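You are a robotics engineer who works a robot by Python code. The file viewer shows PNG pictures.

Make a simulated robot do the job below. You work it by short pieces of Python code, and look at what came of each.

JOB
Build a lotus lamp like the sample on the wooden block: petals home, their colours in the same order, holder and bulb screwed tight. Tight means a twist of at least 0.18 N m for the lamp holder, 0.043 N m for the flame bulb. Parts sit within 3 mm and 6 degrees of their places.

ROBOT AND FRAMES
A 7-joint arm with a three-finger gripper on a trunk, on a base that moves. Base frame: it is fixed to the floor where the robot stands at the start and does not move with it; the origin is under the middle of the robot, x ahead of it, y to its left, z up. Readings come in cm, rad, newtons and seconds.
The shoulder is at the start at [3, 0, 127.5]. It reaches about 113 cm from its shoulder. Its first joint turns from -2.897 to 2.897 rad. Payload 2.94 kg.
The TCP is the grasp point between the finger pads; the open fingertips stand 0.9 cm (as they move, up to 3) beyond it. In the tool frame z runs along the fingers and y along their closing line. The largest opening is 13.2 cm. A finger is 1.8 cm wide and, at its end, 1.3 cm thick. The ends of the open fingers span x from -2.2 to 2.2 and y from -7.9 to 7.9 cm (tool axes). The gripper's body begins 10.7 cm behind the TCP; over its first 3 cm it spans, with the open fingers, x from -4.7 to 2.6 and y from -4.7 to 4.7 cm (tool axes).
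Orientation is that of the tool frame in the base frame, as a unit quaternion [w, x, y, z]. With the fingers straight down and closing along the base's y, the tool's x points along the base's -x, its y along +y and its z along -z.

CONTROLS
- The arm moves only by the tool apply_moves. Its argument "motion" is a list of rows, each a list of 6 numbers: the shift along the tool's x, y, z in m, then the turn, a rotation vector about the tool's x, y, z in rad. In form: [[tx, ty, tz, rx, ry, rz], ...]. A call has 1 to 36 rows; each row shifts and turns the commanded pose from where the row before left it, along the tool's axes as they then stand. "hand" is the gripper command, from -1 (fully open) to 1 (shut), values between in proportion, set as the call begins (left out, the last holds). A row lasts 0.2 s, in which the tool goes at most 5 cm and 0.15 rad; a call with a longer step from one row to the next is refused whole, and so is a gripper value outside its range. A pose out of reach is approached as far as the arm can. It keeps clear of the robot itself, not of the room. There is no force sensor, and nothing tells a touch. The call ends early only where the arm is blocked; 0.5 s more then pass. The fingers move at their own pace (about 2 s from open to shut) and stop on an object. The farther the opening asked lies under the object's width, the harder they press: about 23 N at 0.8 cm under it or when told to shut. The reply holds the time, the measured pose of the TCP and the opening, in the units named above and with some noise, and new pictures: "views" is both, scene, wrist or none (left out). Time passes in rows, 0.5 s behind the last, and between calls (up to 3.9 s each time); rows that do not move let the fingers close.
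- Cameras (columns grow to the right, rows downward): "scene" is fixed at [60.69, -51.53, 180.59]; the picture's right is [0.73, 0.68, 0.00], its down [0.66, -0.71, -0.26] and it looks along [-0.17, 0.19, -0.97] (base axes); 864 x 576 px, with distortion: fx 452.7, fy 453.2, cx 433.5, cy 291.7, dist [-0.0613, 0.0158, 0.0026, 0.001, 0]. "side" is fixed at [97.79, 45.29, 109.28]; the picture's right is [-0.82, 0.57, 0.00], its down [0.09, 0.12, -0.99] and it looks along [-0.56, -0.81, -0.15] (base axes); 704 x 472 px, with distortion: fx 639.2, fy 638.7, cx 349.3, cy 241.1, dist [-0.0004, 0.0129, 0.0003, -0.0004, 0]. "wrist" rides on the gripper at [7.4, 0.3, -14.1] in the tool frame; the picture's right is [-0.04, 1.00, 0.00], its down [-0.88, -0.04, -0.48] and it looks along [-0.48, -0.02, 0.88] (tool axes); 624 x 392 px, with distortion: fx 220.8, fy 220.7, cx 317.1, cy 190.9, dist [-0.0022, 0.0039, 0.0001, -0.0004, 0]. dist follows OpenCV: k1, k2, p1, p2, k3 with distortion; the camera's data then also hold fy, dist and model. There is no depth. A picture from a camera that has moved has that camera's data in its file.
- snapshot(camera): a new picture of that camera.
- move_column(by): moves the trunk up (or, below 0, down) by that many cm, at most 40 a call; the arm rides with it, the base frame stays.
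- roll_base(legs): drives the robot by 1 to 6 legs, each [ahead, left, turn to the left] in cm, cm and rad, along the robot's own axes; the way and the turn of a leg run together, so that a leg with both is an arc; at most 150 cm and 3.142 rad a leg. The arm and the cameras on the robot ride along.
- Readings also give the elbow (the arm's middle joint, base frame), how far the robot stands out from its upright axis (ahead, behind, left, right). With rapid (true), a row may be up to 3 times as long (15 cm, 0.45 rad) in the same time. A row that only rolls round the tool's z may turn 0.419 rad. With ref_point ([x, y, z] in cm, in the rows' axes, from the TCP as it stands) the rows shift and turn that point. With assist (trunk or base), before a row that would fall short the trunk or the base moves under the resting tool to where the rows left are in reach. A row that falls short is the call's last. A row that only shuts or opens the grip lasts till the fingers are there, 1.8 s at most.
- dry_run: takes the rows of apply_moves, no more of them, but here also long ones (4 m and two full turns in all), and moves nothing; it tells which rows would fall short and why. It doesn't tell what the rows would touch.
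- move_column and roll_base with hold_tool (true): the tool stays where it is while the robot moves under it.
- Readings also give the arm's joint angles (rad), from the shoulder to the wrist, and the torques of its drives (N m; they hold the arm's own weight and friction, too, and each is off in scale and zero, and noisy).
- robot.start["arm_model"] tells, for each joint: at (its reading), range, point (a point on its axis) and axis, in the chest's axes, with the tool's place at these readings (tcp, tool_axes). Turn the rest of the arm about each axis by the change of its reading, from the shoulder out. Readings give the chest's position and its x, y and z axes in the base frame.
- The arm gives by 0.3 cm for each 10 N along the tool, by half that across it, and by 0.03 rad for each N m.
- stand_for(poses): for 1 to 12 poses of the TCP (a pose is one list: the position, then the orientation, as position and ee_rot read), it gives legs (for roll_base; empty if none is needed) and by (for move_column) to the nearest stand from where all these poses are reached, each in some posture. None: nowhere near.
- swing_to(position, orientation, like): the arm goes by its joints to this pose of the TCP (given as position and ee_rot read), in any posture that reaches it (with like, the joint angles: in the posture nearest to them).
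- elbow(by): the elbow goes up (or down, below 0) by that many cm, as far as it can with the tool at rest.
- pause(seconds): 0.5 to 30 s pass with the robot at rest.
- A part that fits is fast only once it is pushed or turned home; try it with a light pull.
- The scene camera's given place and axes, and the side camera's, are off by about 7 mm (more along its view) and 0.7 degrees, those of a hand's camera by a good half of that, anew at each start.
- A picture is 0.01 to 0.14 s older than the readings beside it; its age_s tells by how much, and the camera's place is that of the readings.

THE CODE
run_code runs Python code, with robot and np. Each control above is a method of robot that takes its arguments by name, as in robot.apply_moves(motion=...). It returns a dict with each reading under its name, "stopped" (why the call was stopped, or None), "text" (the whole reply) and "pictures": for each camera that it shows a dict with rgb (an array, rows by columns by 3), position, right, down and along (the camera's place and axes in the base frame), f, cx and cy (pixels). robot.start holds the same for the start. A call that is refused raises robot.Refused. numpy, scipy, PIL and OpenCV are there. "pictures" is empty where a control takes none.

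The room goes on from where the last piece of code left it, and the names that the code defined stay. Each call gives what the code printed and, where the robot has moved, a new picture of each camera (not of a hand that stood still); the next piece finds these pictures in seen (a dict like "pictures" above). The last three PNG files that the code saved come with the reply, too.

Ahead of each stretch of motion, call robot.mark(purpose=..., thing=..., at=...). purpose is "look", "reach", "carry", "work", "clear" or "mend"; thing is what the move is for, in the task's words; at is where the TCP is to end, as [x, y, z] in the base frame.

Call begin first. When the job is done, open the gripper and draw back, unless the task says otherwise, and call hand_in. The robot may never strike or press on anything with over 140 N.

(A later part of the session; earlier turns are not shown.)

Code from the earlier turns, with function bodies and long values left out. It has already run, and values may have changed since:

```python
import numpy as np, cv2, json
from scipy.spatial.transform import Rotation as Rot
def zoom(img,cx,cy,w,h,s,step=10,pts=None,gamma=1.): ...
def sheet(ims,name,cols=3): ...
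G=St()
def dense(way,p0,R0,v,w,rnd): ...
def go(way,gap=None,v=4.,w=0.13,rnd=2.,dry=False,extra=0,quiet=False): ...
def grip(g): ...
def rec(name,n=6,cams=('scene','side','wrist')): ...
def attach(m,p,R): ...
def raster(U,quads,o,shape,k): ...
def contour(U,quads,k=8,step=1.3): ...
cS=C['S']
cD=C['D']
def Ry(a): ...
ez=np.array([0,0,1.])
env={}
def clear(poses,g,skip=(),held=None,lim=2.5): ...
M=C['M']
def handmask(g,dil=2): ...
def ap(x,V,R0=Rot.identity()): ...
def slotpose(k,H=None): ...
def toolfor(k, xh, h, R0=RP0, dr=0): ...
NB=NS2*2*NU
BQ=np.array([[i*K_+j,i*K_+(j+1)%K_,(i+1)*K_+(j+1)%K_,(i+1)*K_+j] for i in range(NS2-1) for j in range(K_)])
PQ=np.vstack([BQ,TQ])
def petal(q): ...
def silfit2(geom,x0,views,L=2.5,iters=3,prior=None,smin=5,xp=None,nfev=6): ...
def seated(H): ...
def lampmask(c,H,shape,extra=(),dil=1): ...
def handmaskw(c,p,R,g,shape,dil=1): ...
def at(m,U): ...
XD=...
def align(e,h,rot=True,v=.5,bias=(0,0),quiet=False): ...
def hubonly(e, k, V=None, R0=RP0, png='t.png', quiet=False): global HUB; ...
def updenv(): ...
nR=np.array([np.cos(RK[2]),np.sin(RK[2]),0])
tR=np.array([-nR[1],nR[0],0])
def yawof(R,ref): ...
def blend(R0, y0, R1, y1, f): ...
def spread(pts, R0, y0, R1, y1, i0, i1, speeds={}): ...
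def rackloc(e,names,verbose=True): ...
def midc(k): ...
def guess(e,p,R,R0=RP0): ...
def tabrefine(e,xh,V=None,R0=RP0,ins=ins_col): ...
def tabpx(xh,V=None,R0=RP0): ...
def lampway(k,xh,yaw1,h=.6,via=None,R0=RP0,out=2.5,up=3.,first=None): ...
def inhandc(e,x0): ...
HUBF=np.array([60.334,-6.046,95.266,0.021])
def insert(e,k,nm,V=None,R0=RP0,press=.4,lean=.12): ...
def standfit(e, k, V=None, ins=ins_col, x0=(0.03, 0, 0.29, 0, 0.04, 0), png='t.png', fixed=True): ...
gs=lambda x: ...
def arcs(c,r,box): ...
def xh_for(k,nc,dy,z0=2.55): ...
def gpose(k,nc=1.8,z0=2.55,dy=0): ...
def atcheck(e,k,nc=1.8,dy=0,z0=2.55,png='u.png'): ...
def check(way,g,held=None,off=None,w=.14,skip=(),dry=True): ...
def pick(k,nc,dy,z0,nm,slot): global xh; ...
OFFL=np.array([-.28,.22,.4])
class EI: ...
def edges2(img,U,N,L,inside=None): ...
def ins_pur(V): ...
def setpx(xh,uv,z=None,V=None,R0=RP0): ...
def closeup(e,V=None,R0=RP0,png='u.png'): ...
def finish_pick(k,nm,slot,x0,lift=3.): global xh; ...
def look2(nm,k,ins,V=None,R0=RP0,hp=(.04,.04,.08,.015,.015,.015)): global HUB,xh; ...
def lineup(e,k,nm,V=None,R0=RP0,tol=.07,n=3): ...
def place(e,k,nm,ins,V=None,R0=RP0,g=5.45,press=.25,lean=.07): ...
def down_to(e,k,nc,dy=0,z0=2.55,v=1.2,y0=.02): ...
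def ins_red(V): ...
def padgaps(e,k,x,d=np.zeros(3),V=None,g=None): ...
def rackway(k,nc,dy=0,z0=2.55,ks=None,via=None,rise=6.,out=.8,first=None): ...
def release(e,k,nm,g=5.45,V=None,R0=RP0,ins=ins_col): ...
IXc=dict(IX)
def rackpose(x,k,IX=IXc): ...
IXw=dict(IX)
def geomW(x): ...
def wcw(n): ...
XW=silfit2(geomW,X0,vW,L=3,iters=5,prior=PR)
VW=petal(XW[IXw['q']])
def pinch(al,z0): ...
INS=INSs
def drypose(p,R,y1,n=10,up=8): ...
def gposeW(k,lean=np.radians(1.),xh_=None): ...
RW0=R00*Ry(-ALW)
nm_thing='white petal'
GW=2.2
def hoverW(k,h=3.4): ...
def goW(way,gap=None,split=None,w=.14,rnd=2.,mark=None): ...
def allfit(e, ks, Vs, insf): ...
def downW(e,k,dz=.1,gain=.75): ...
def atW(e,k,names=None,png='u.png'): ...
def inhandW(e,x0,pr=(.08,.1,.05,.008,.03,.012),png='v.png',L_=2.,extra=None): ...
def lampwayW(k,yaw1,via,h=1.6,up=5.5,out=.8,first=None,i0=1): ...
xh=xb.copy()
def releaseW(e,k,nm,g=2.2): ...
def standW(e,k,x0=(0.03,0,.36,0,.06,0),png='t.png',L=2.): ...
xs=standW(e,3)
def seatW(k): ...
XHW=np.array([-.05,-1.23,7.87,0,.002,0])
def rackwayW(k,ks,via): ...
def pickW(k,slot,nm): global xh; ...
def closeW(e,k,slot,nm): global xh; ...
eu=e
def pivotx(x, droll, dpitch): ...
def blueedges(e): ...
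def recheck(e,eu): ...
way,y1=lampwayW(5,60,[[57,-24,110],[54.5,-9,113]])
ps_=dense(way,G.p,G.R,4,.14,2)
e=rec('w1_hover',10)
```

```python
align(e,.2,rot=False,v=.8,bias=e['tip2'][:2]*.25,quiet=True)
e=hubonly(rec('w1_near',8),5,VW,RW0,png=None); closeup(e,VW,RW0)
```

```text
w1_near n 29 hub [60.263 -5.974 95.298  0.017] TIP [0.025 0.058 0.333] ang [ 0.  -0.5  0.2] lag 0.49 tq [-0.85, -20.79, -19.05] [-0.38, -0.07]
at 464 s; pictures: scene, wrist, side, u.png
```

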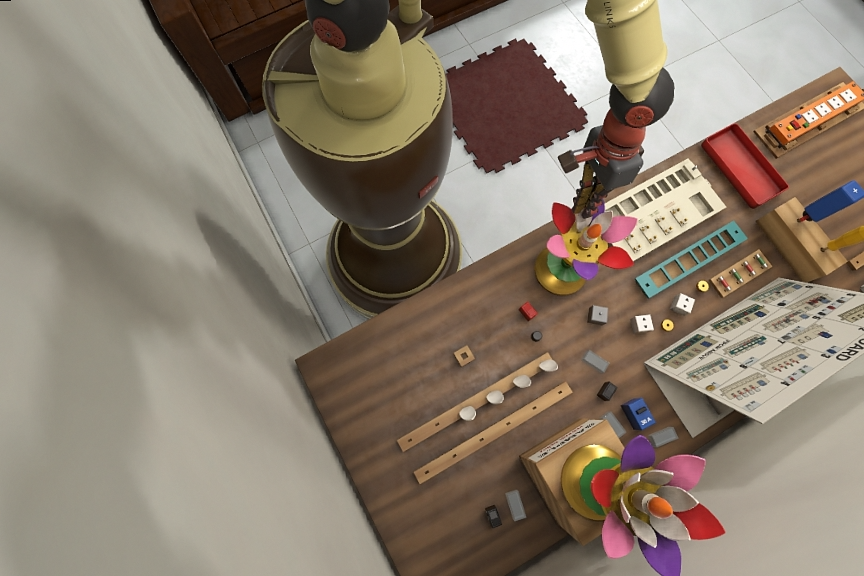

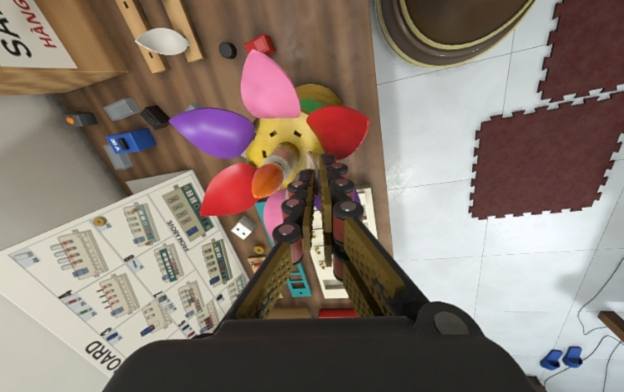

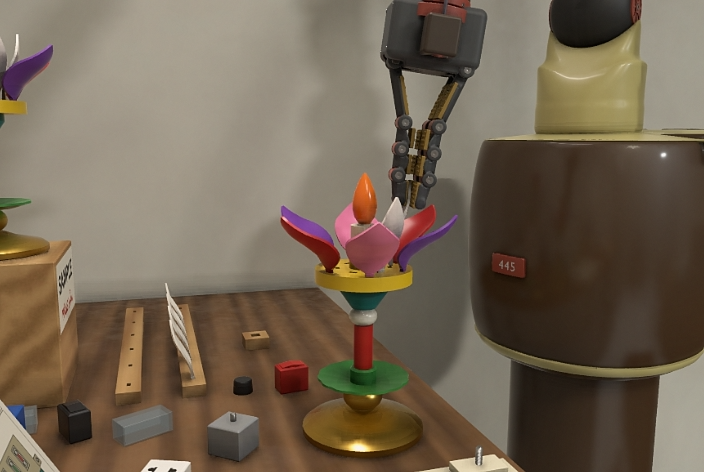

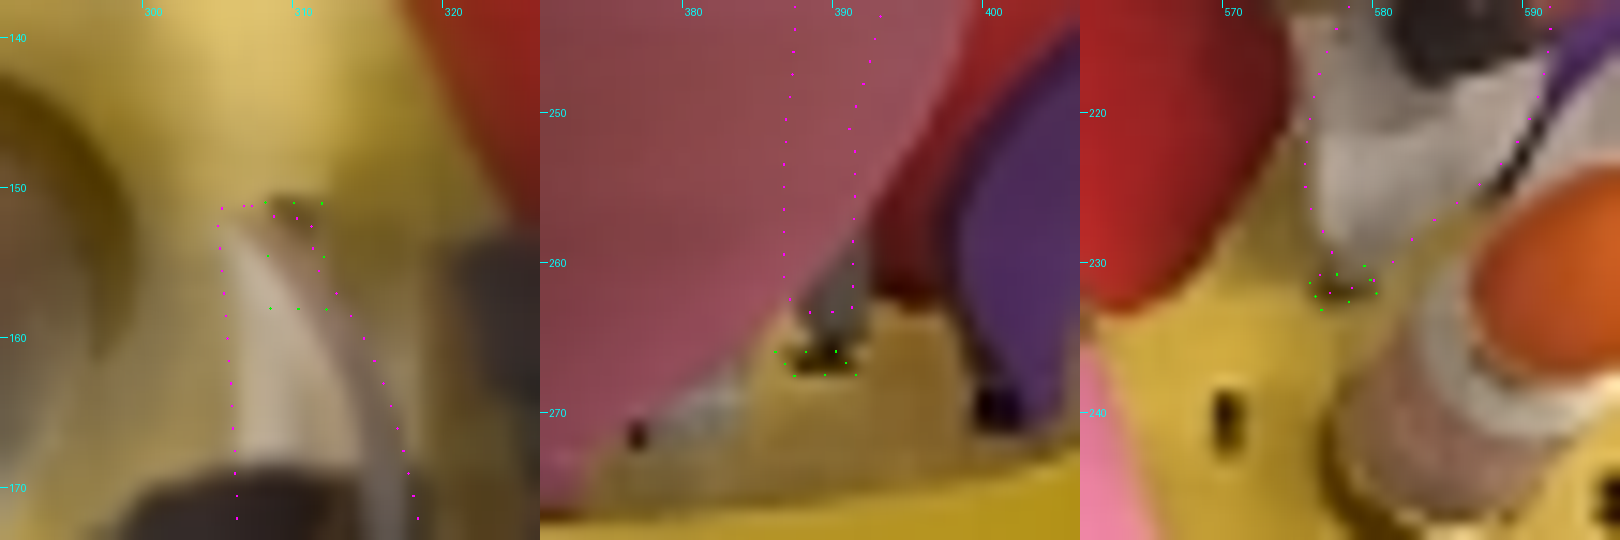

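```python
qW=XW[IXw['q']].copy(); print(qW[23:26]); qW[25]=1.33; VW=petal(qW); TLW=1.42
xh=pivotx(xh,0,-np.radians(.7)); print(xh,ap(xh,np.array([0,0,-1.33]),RW0))
hubonly(e,5,VW,RW0,png=None)
align(e,e['tip2'][2]-.02,rot=False,v=.5,bias=e['tip2'][:2]*.15,quiet=True)
e=hubonly(rec('w1_near2',8),5,VW,RW0,png=None); closeup(e,VW,RW0)
if np.abs(e['tip2'][:2]).max()<.07:
    e,ok=insert(e,5,'w1',VW,RW0,press=.22,lean=0.); print(ok)
```

```text
[0.758 0.357 1.183]
[-0.122 -0.901  7.838 -0.004 -0.054 -0.002] [-0.127 -0.696  9.152]
w1_near n 30 hub [60.261 -5.976 95.314  0.016] TIP [0.114 0.06  0.149] ang [ 0.1 -1.2  0.3] lag 0.48 tq [-0.85, -20.79, -19.05] [-0.38, -0.07]
w1_near2 n 29 hub [60.261 -5.99  95.335  0.019] TIP [ 0.009 -0.006  0.045] ang [ 0.  -1.2  0.2] lag 0.39 tq [0.03, -20.76, -19.19] [-0.42, -0.01]
w1_in n 31 hub [60.254 -5.967 95.265  0.017] TIP [ 0.061  0.019 -0.412] ang [ 0.1 -1.1  0.2] lag 0.40 tq [-0.42, -20.67, -19.53] [-0.23, -0.21]
w1_home n 32 hub [60.271 -5.972 95.326  0.017] TIP [ 0.03   0.008 -1.069] ang [-0.2 -1.   0.2] lag 0.62 tq [-1.13, -18.9, -17.61] [-0.3, -0.51]
True
at 467 s; pictures: scene, wrist, side, u.png, t.png
```

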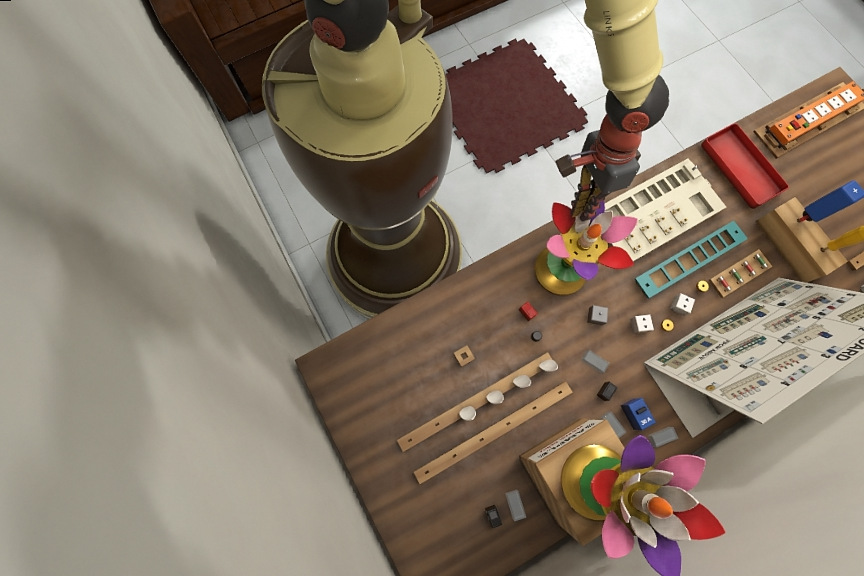

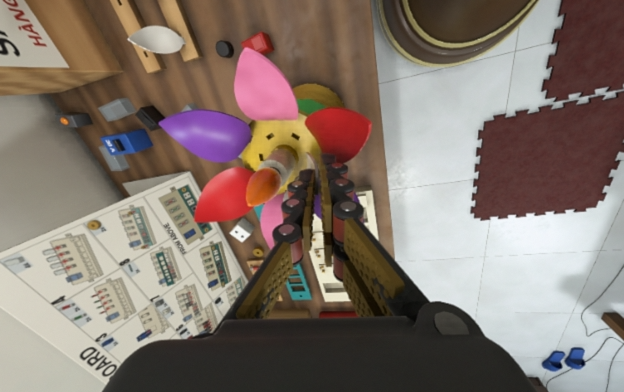

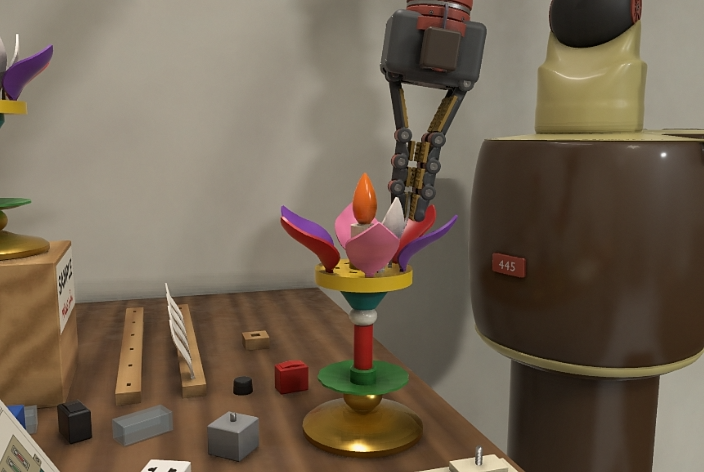

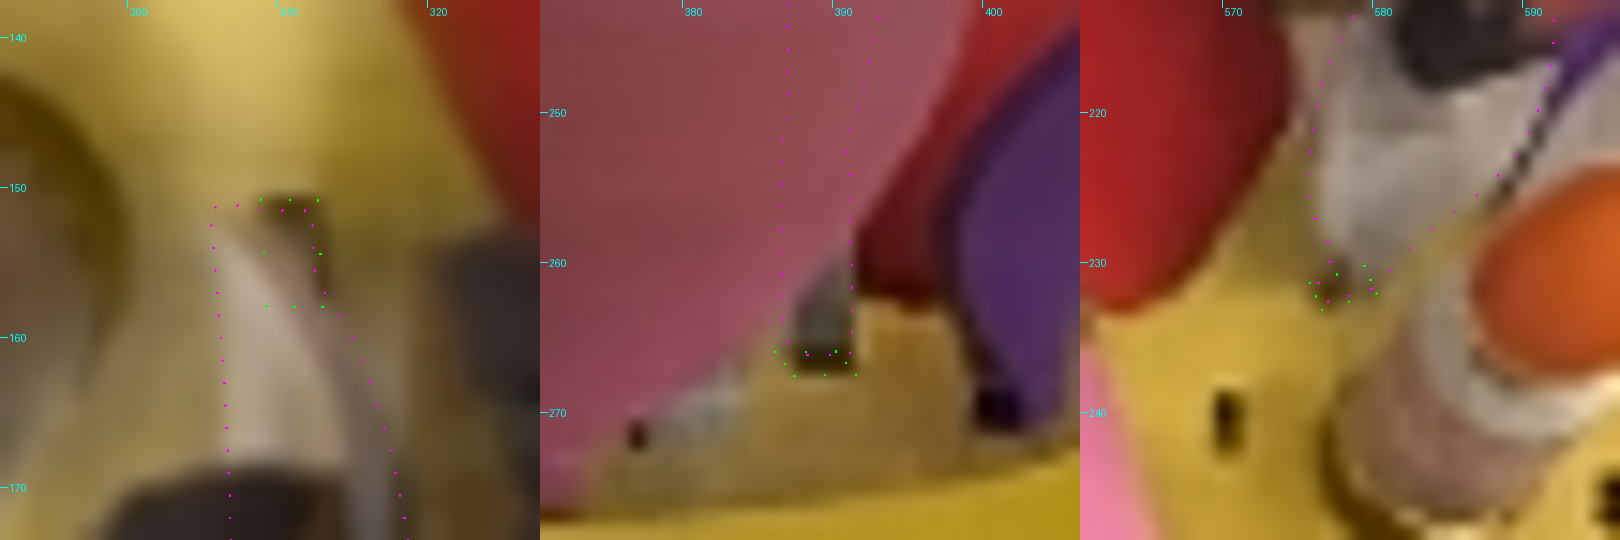

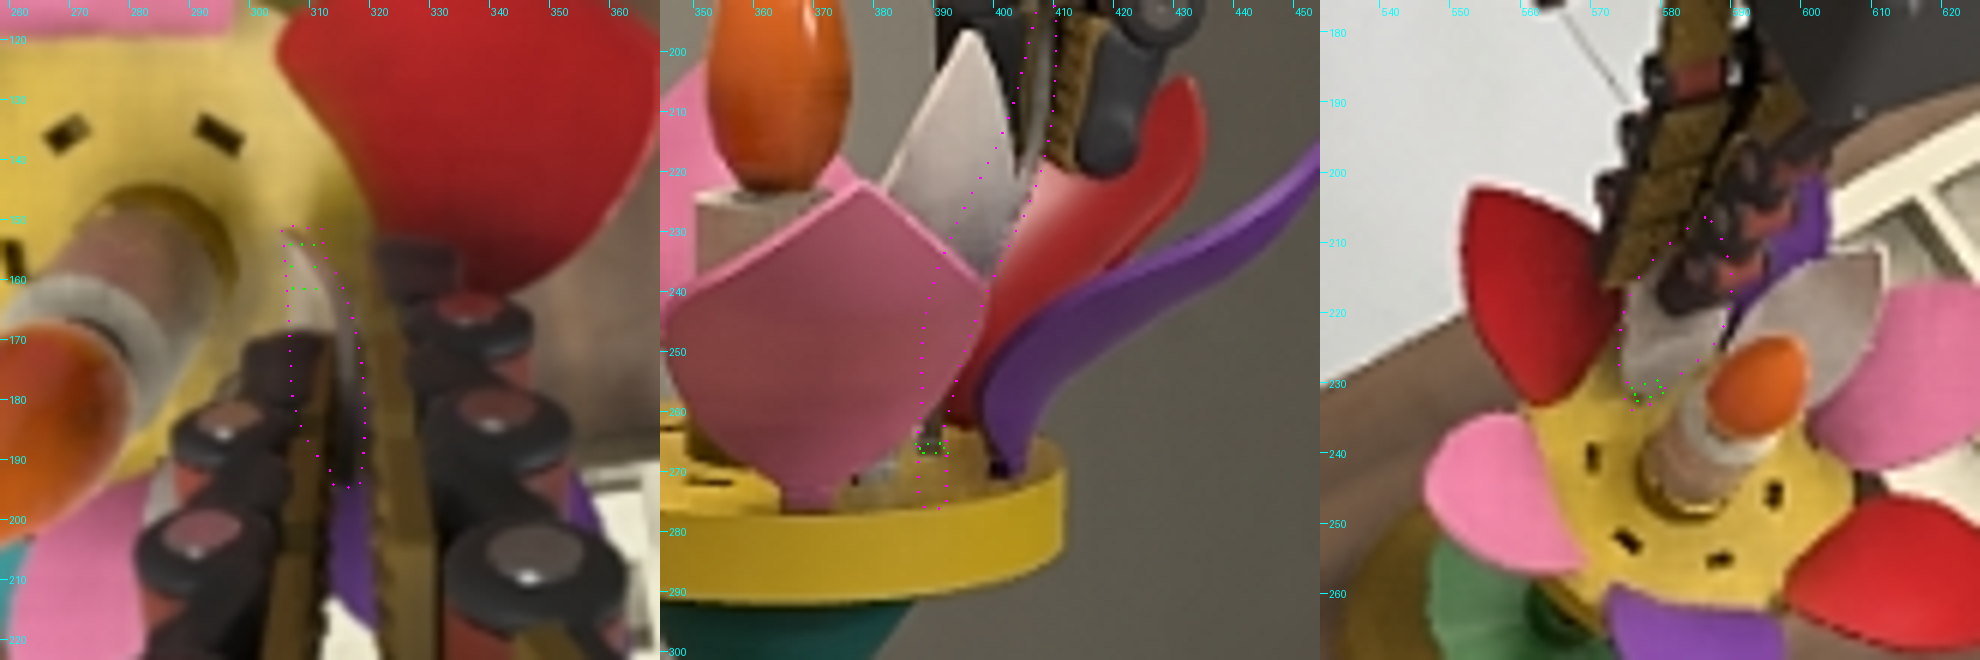

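```python
e=releaseW(e,5,'w1'); xs=standW(e,5); print(padgaps(e,5,xs,V=VW))
```

```text
t 468.6 pos [56.35, -3.72, 103.44] err [-0.167  0.13   0.655] rot [-0.007  0.    -0.   ] gap 2.2 
w1_rel n 31 hub [60.255 -6.025 95.305  0.022] TIP [-0.057 -0.086 -1.184] ang [-0.1 -1.1 -0. ] lag 0.36 tq [-0.27, -21.06, -19.0] [-0.38, -0.03]
  stands: root [-0.01 -0.04  0.34] ang [ 0.   3.8 -0.6] [(66, 0.12), (28, 0.61), (12, 0.49)] sd 0.02 [0.2 0.1 0.2]
(np.float64(1.45), np.float64(0.38))
at 469 s; pictures: scene, wrist, side, t.png
```

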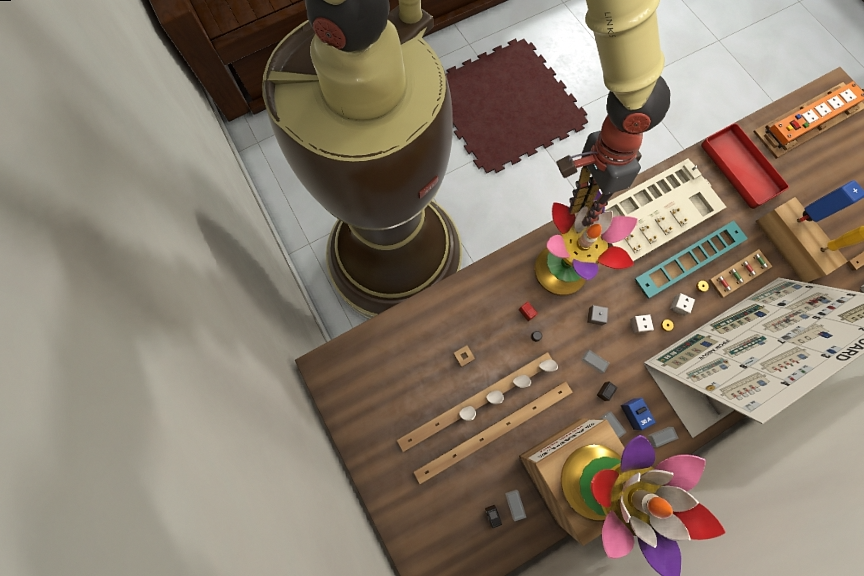

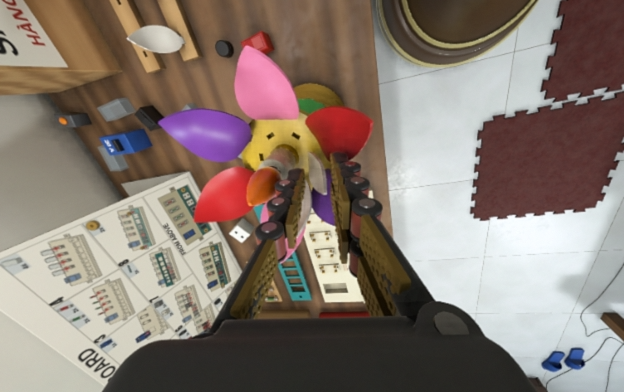

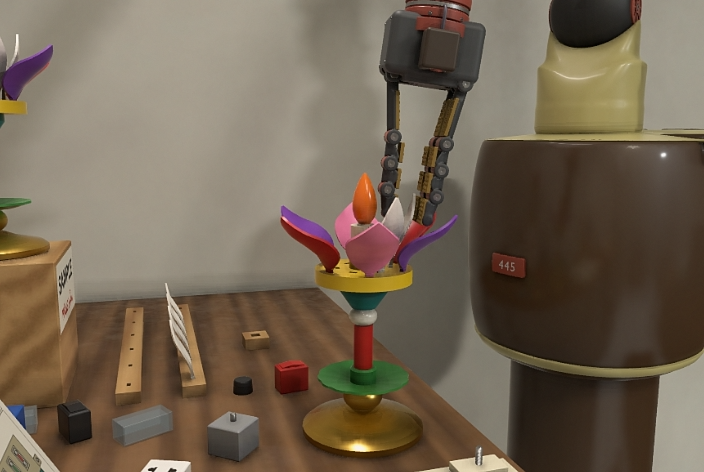

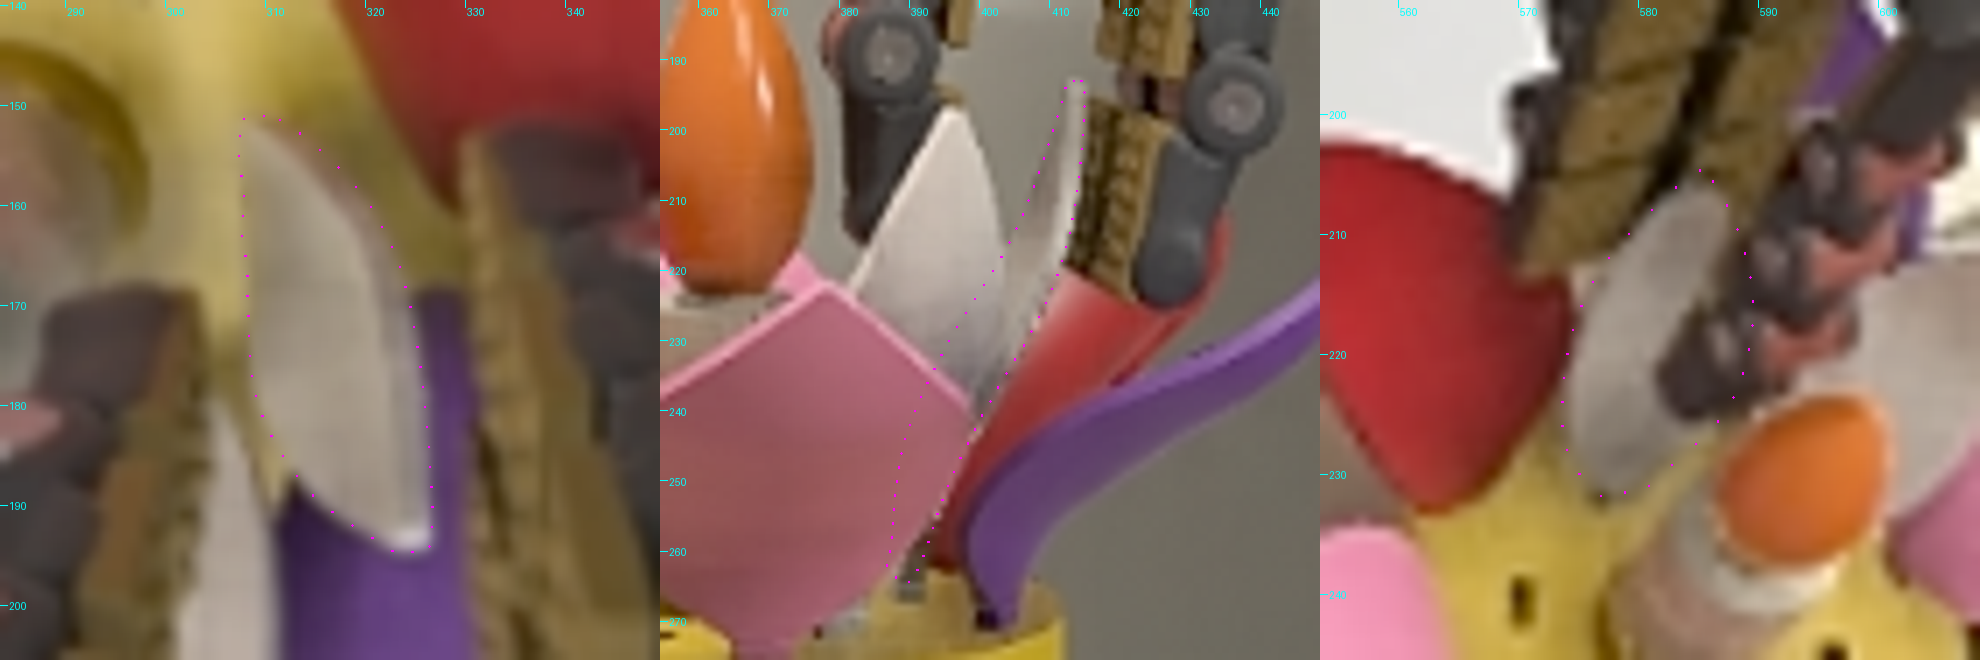

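```python
seatW(5); HUB=HUBF.copy(); updenv()
XHW=np.array([-.05,-1.22,7.95,0,0.,0]); OFFR=np.array([-.19,.30,.3])
way,y1=rackwayW(2,5,[[56,-20,109]])
ps_=dense(way,G.p,G.R,4,.14,2); clear([(p+OFFL,R) for p,R in ps_],GW); print(len(ps_),y1)
goW(way,split=7,mark=dict(purpose='reach',thing='white petal',at=list(gposeW(2)[0].round(1)))); G.yaw=y1
e,ok=pickW(2,7,'w2')
```

```text
clear: s5/pair 0.53@0, lamp/single 0.90@0, s4/pair 1.04@0, s6/pair 1.05@0, w2/pair 1.21@30, s5/single 1.26@0, w2/single 1.78@30, s3/single 2.07@0, s3/pair 2.23@0
31 -107.93028441739575
t 476.5 pos [67.38, -46.98, 90.94] err [-0.124  0.109  0.525] rot [-0.001  0.003 -0.005] gap 2.2 
rackloc [(59, 0.1), (68, 0.09)] true-cmd [-0.113  0.145  0.463] [ 0.004 -0.004  0.006] dprior [ 0.013  0.08  -0.031  0.    -0.001  0.001]
to grasp (tool) [ 0.11 -0.15  3.58]
t 477.9 pos [66.74, -46.73, 87.14] err [-0.299  0.114  0.365] rot [ 0.001  0.005 -0.005] gap 2.2 
rackloc [(57, 0.1), (81, 0.04)] true-cmd [-0.22   0.292  0.379] [ 0.004 -0.002  0.006] dprior [ 0.02   0.128  0.029  0.    -0.001 -0.   ]
grasp offset (tool) [-0.081  0.104 -0.2  ] ang [ 0.3 -0.2  0.2]
before closing [-0.141 -1.106  7.74 ] [-0.3  3.2 -0.2]
t 479.0 pos [66.72, -46.76, 87.32] err [-0.319  0.084  0.545] rot [ 0.002  0.006 -0.006] gap 0.4 
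in hand [-0.069 -1.038  7.756] [-0.4 -1.5  0.2] 25 0.14 tab tip [-0.077 -0.888  8.926]
t 480.2 pos [66.77, -46.75, 90.18] err [-0.269  0.094  0.405] rot [-0.001  0.006 -0.006] gap 0.4 
in hand [-0.004 -0.975  7.789] [ 0.1 -2.4  0.4] 29 0.16 tab tip [-0.003 -0.807  8.957]
at 480 s; pictures: scene, wrist, side, u.png, v.png
```

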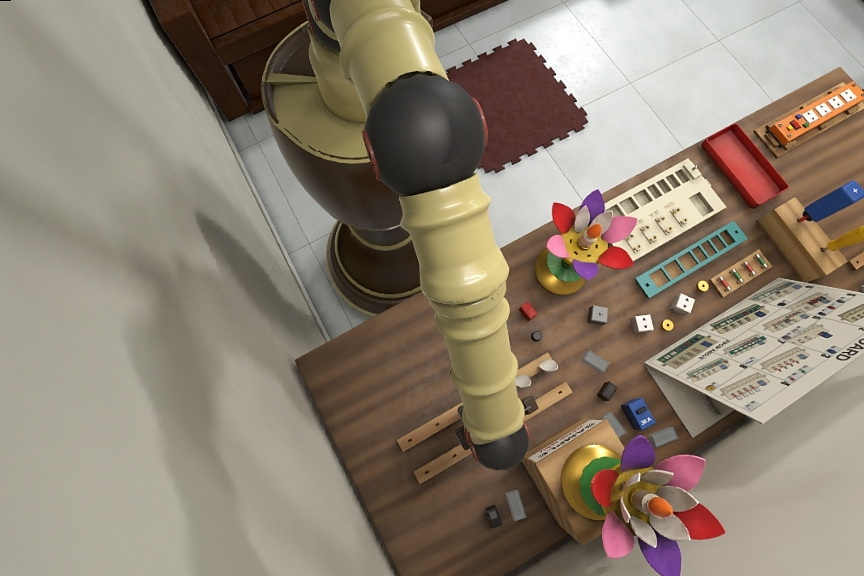

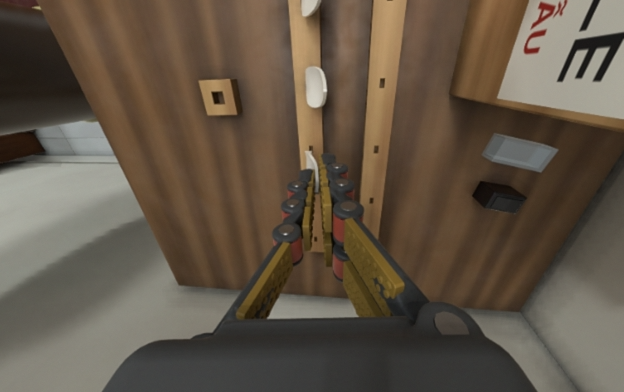

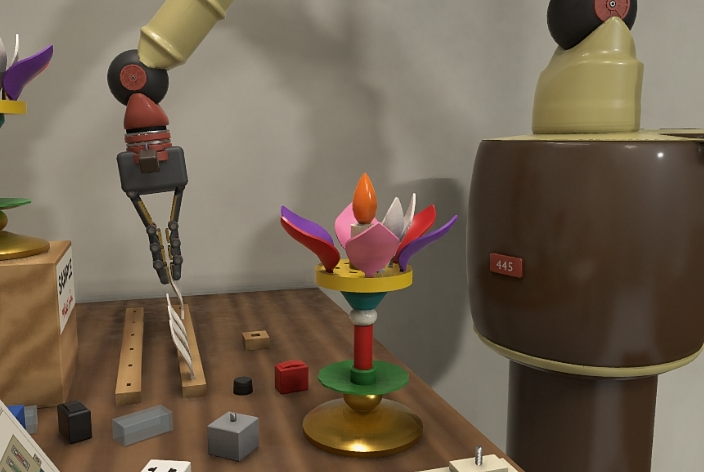

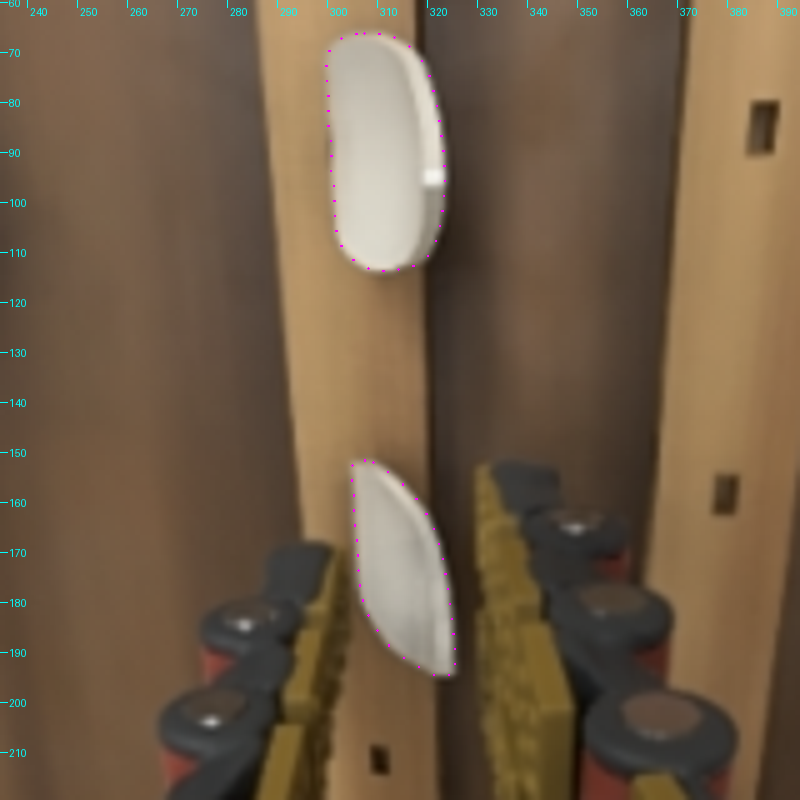

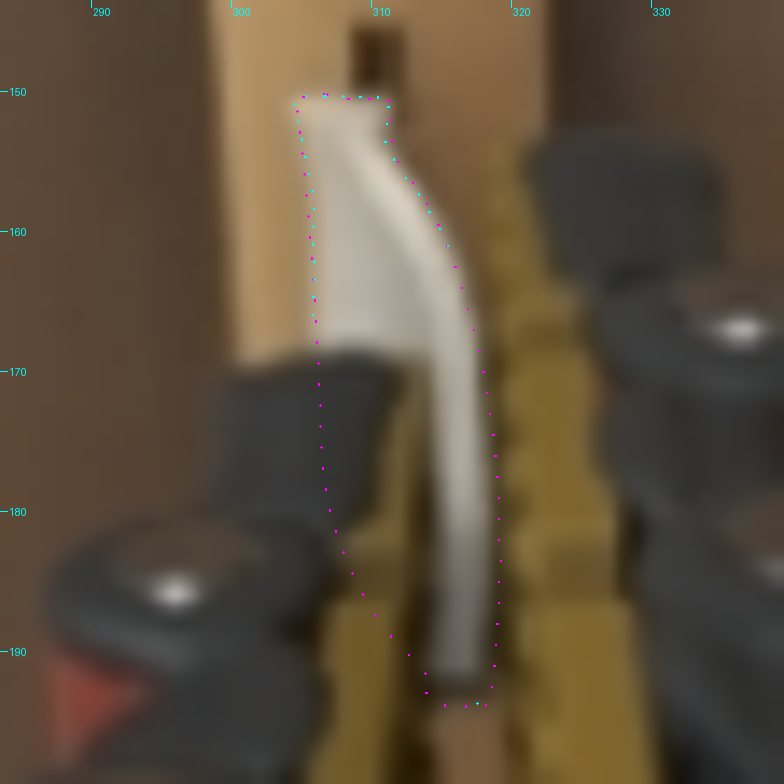

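```python
eu=e; HUB=HUBF.copy(); updenv()
way,y1=lampwayW(7,120,[[58,-28,107],[55.5,-15,112]])
ps_=dense(way,G.p,G.R,4,.14,2); clear([(p+OFFL,R) for p,R in ps_],.3,held=ap(xh,VW[::3],RW0)); print(len(ps_),y1)
goW(way); G.yaw=y1
e=rec('w2_hover',10); du,dv=recheck(e,eu)
hubonly(e,7,VW,RW0,png='t.png'); closeup(e,VW,RW0)
```

```text
clear: lamp/held 1.09@35, s5/held 1.43@36, s8/held 1.67@36, s6/held 1.73@36, lamp/single 1.99@36
37 120.76110776765404
t 489.7 pos [56.24, -8.64, 106.04] err [-0.303  0.089  0.582] rot [-0.    -0.007 -0.002] gap 0.4 
edge shift since lift: u [0.36 0.71 0.79 6.55 6.41] v 0.14 [115. 128. 119. 105.  99.  64.]
w2_hover n 31 hub [60.274 -6.087 95.374  0.021] TIP [0.072 0.099 1.549] ang [-0.3 -0.2  0.1] lag 0.36 tq [-0.09, -19.1, -19.11] [-0.11, 0.0]
at 490 s; pictures: scene, wrist, side, t.png, u.png
```

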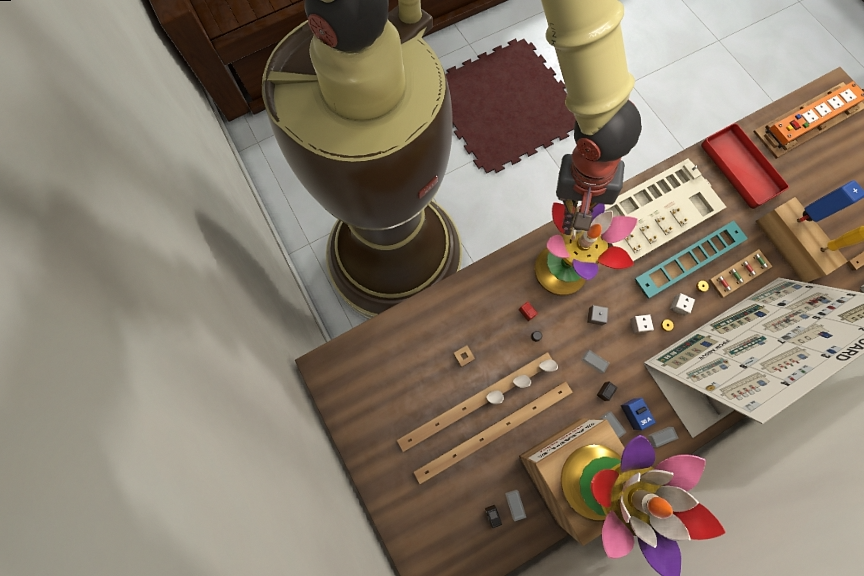

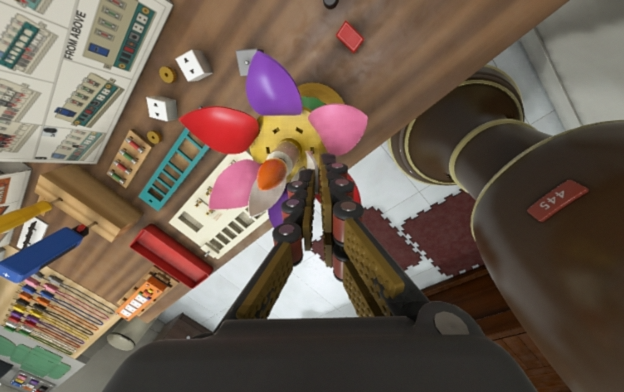

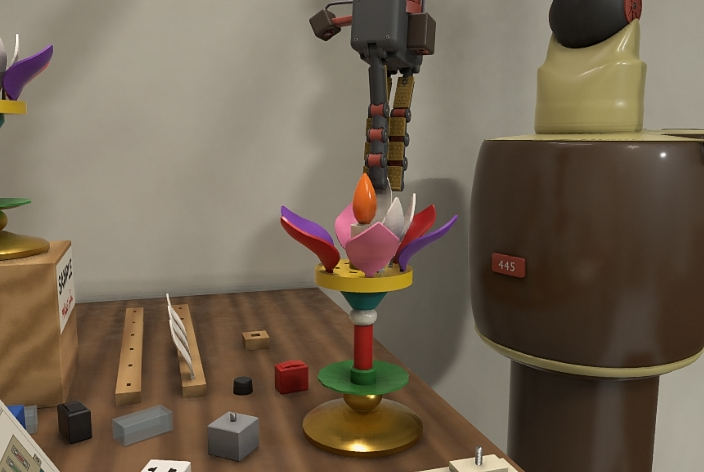

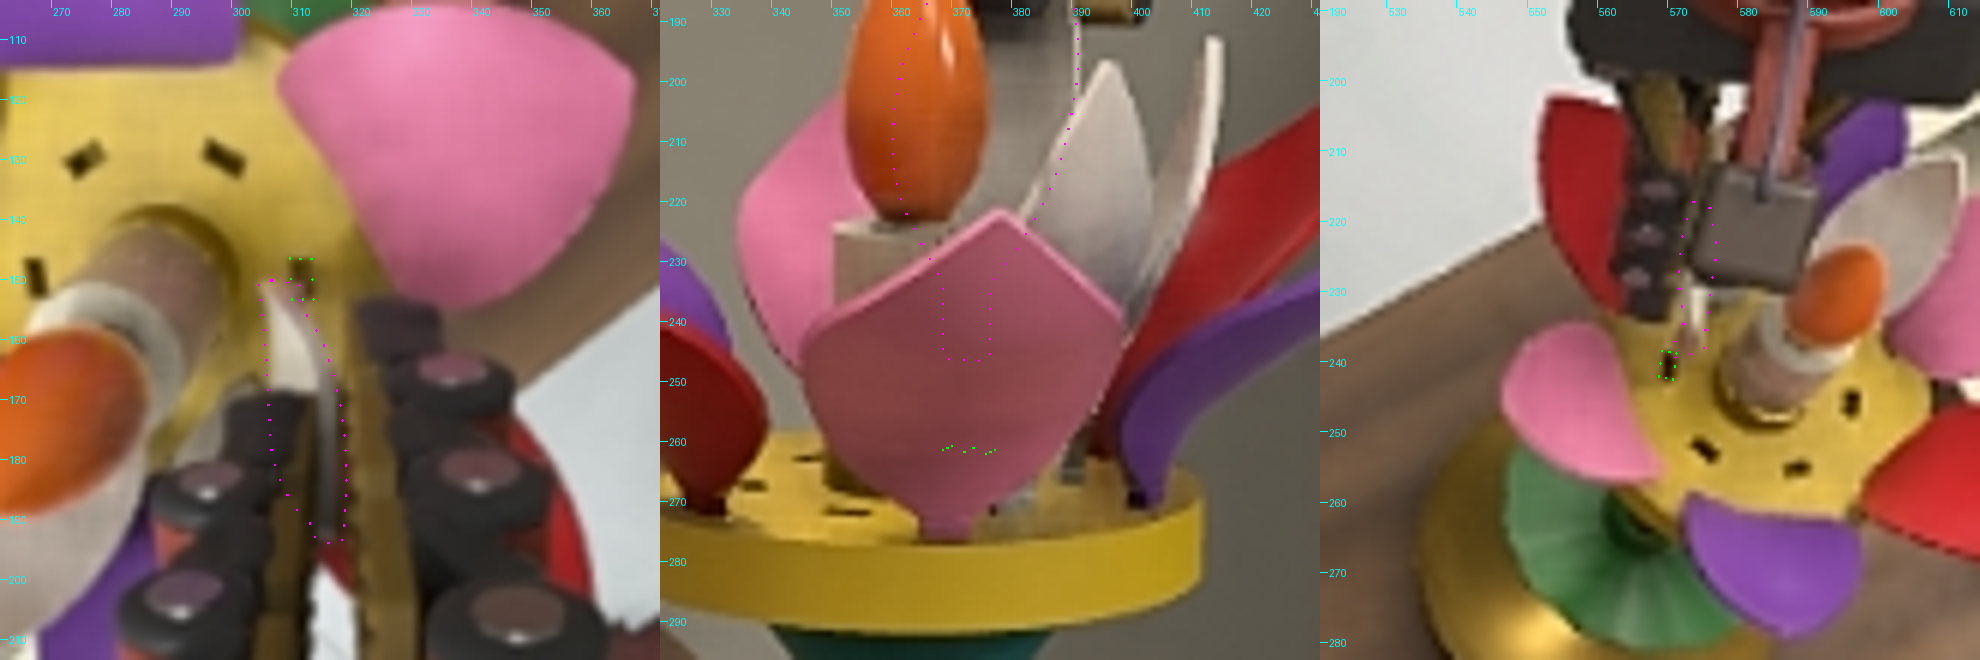

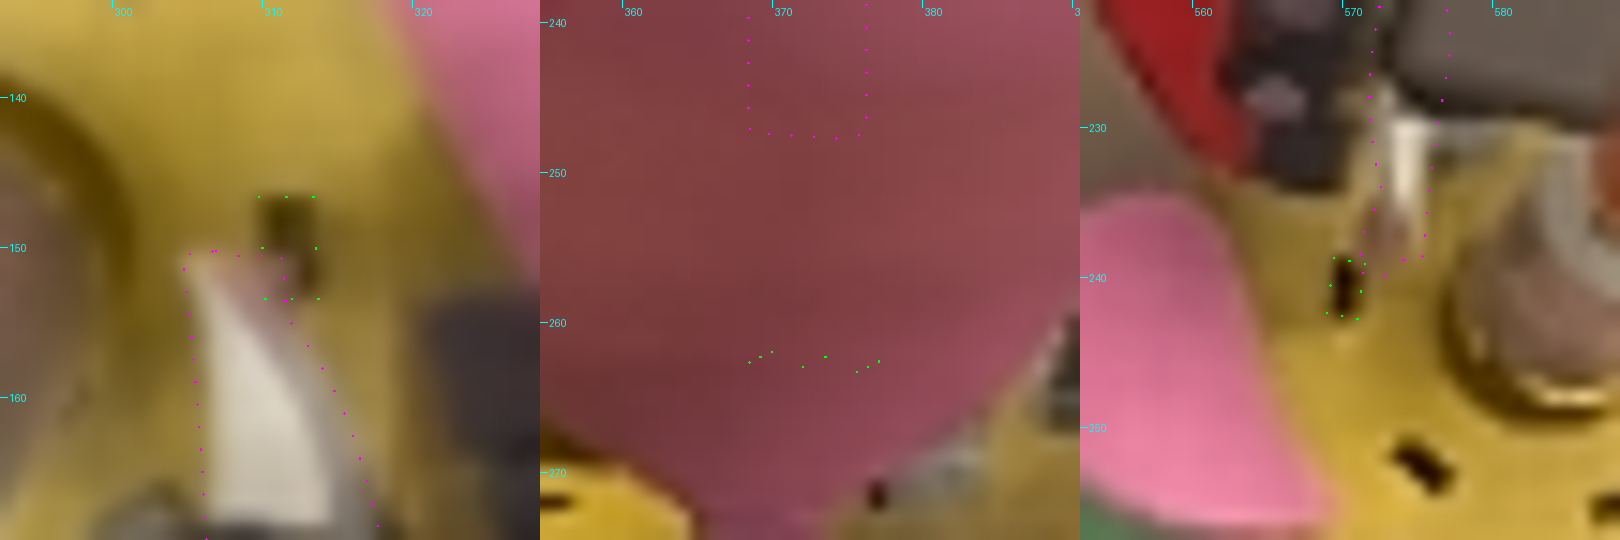

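```python
xh=pivotx(xh,0,-np.radians(.75)); hubonly(e,7,VW,RW0,png=None)
align(e,.1,rot=False,v=.8,bias=e['tip2'][:2]*.25,quiet=True)
e=hubonly(rec('w2_near',8),7,VW,RW0,png=None); closeup(e,VW,RW0)
```

```text
w2_hover n 31 hub [60.28  -6.077 95.351  0.02 ] TIP [0.176 0.107 1.549] ang [-0.3 -0.9  0.2] lag 0.38 tq [-0.09, -19.1, -19.11] [-0.11, 0.0]
w2_near n 30 hub [60.274 -6.01  95.275  0.015] TIP [0.141 0.09  0.16 ] ang [-0.2 -0.9  0.4] lag 0.44 tq [-0.11, -19.51, -18.64] [-0.08, -0.08]
at 491 s; pictures: scene, wrist, side, u.png
```

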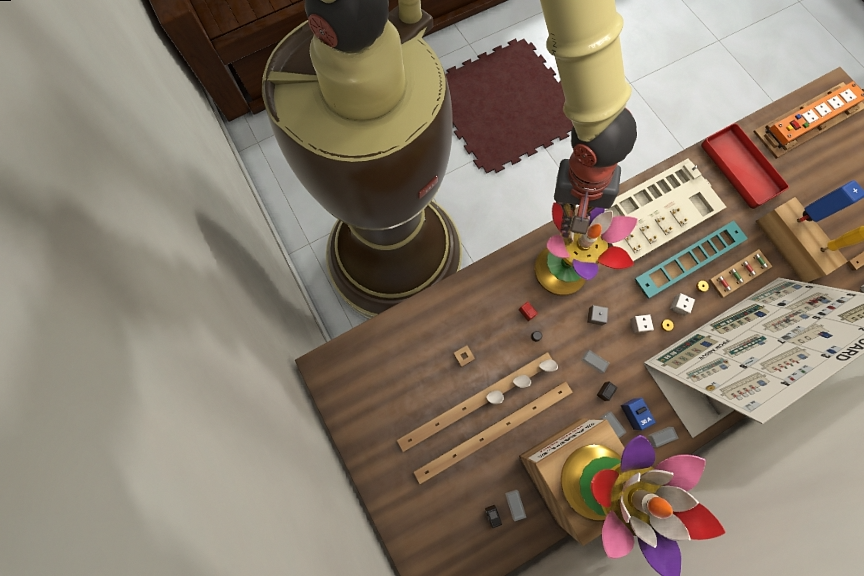

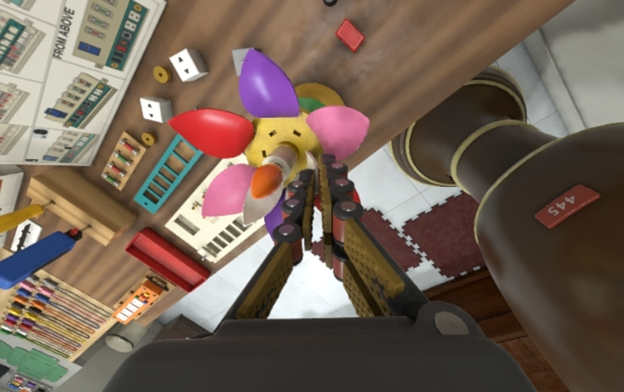

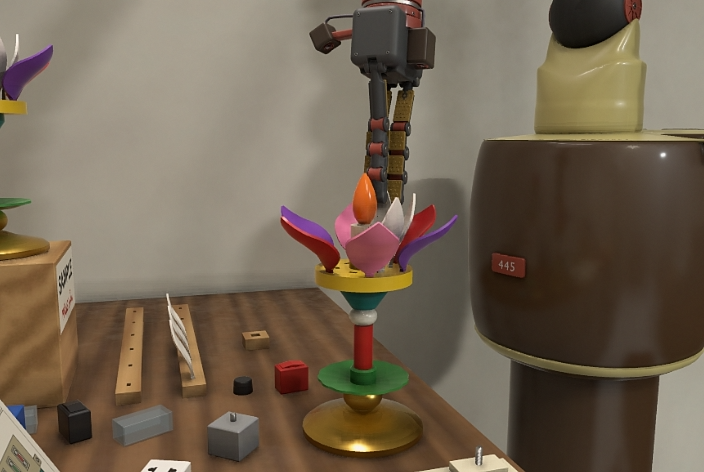

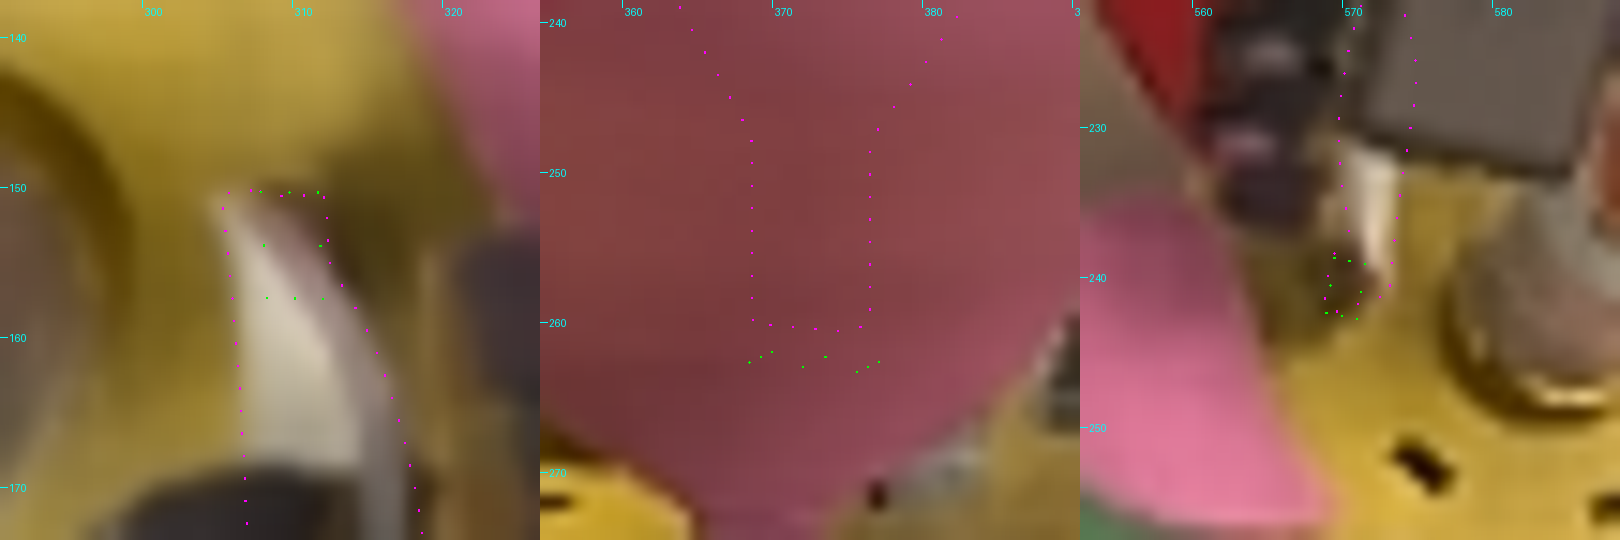

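```python
align(e,.1,rot=False,v=.5,bias=e['tip2'][:2]*.15,quiet=True)
e=hubonly(rec('w2_near2',8),7,VW,RW0,png=None); closeup(e,VW,RW0); ok=False
if np.abs(e['tip2'][:2]).max()<.07:
    e,ok=insert(e,7,'w2',VW,RW0,press=.22,lean=0.); print(ok)
```

```text
w2_near2 n 30 hub [60.267 -5.978 95.249  0.012] TIP [0.001 0.096 0.127] ang [-0.2 -0.9  0.6] lag 0.46 tq [-0.43, -20.2, -18.46] [-0.09, -0.21]
at 491 s; pictures: scene, wrist, side, u.png
```

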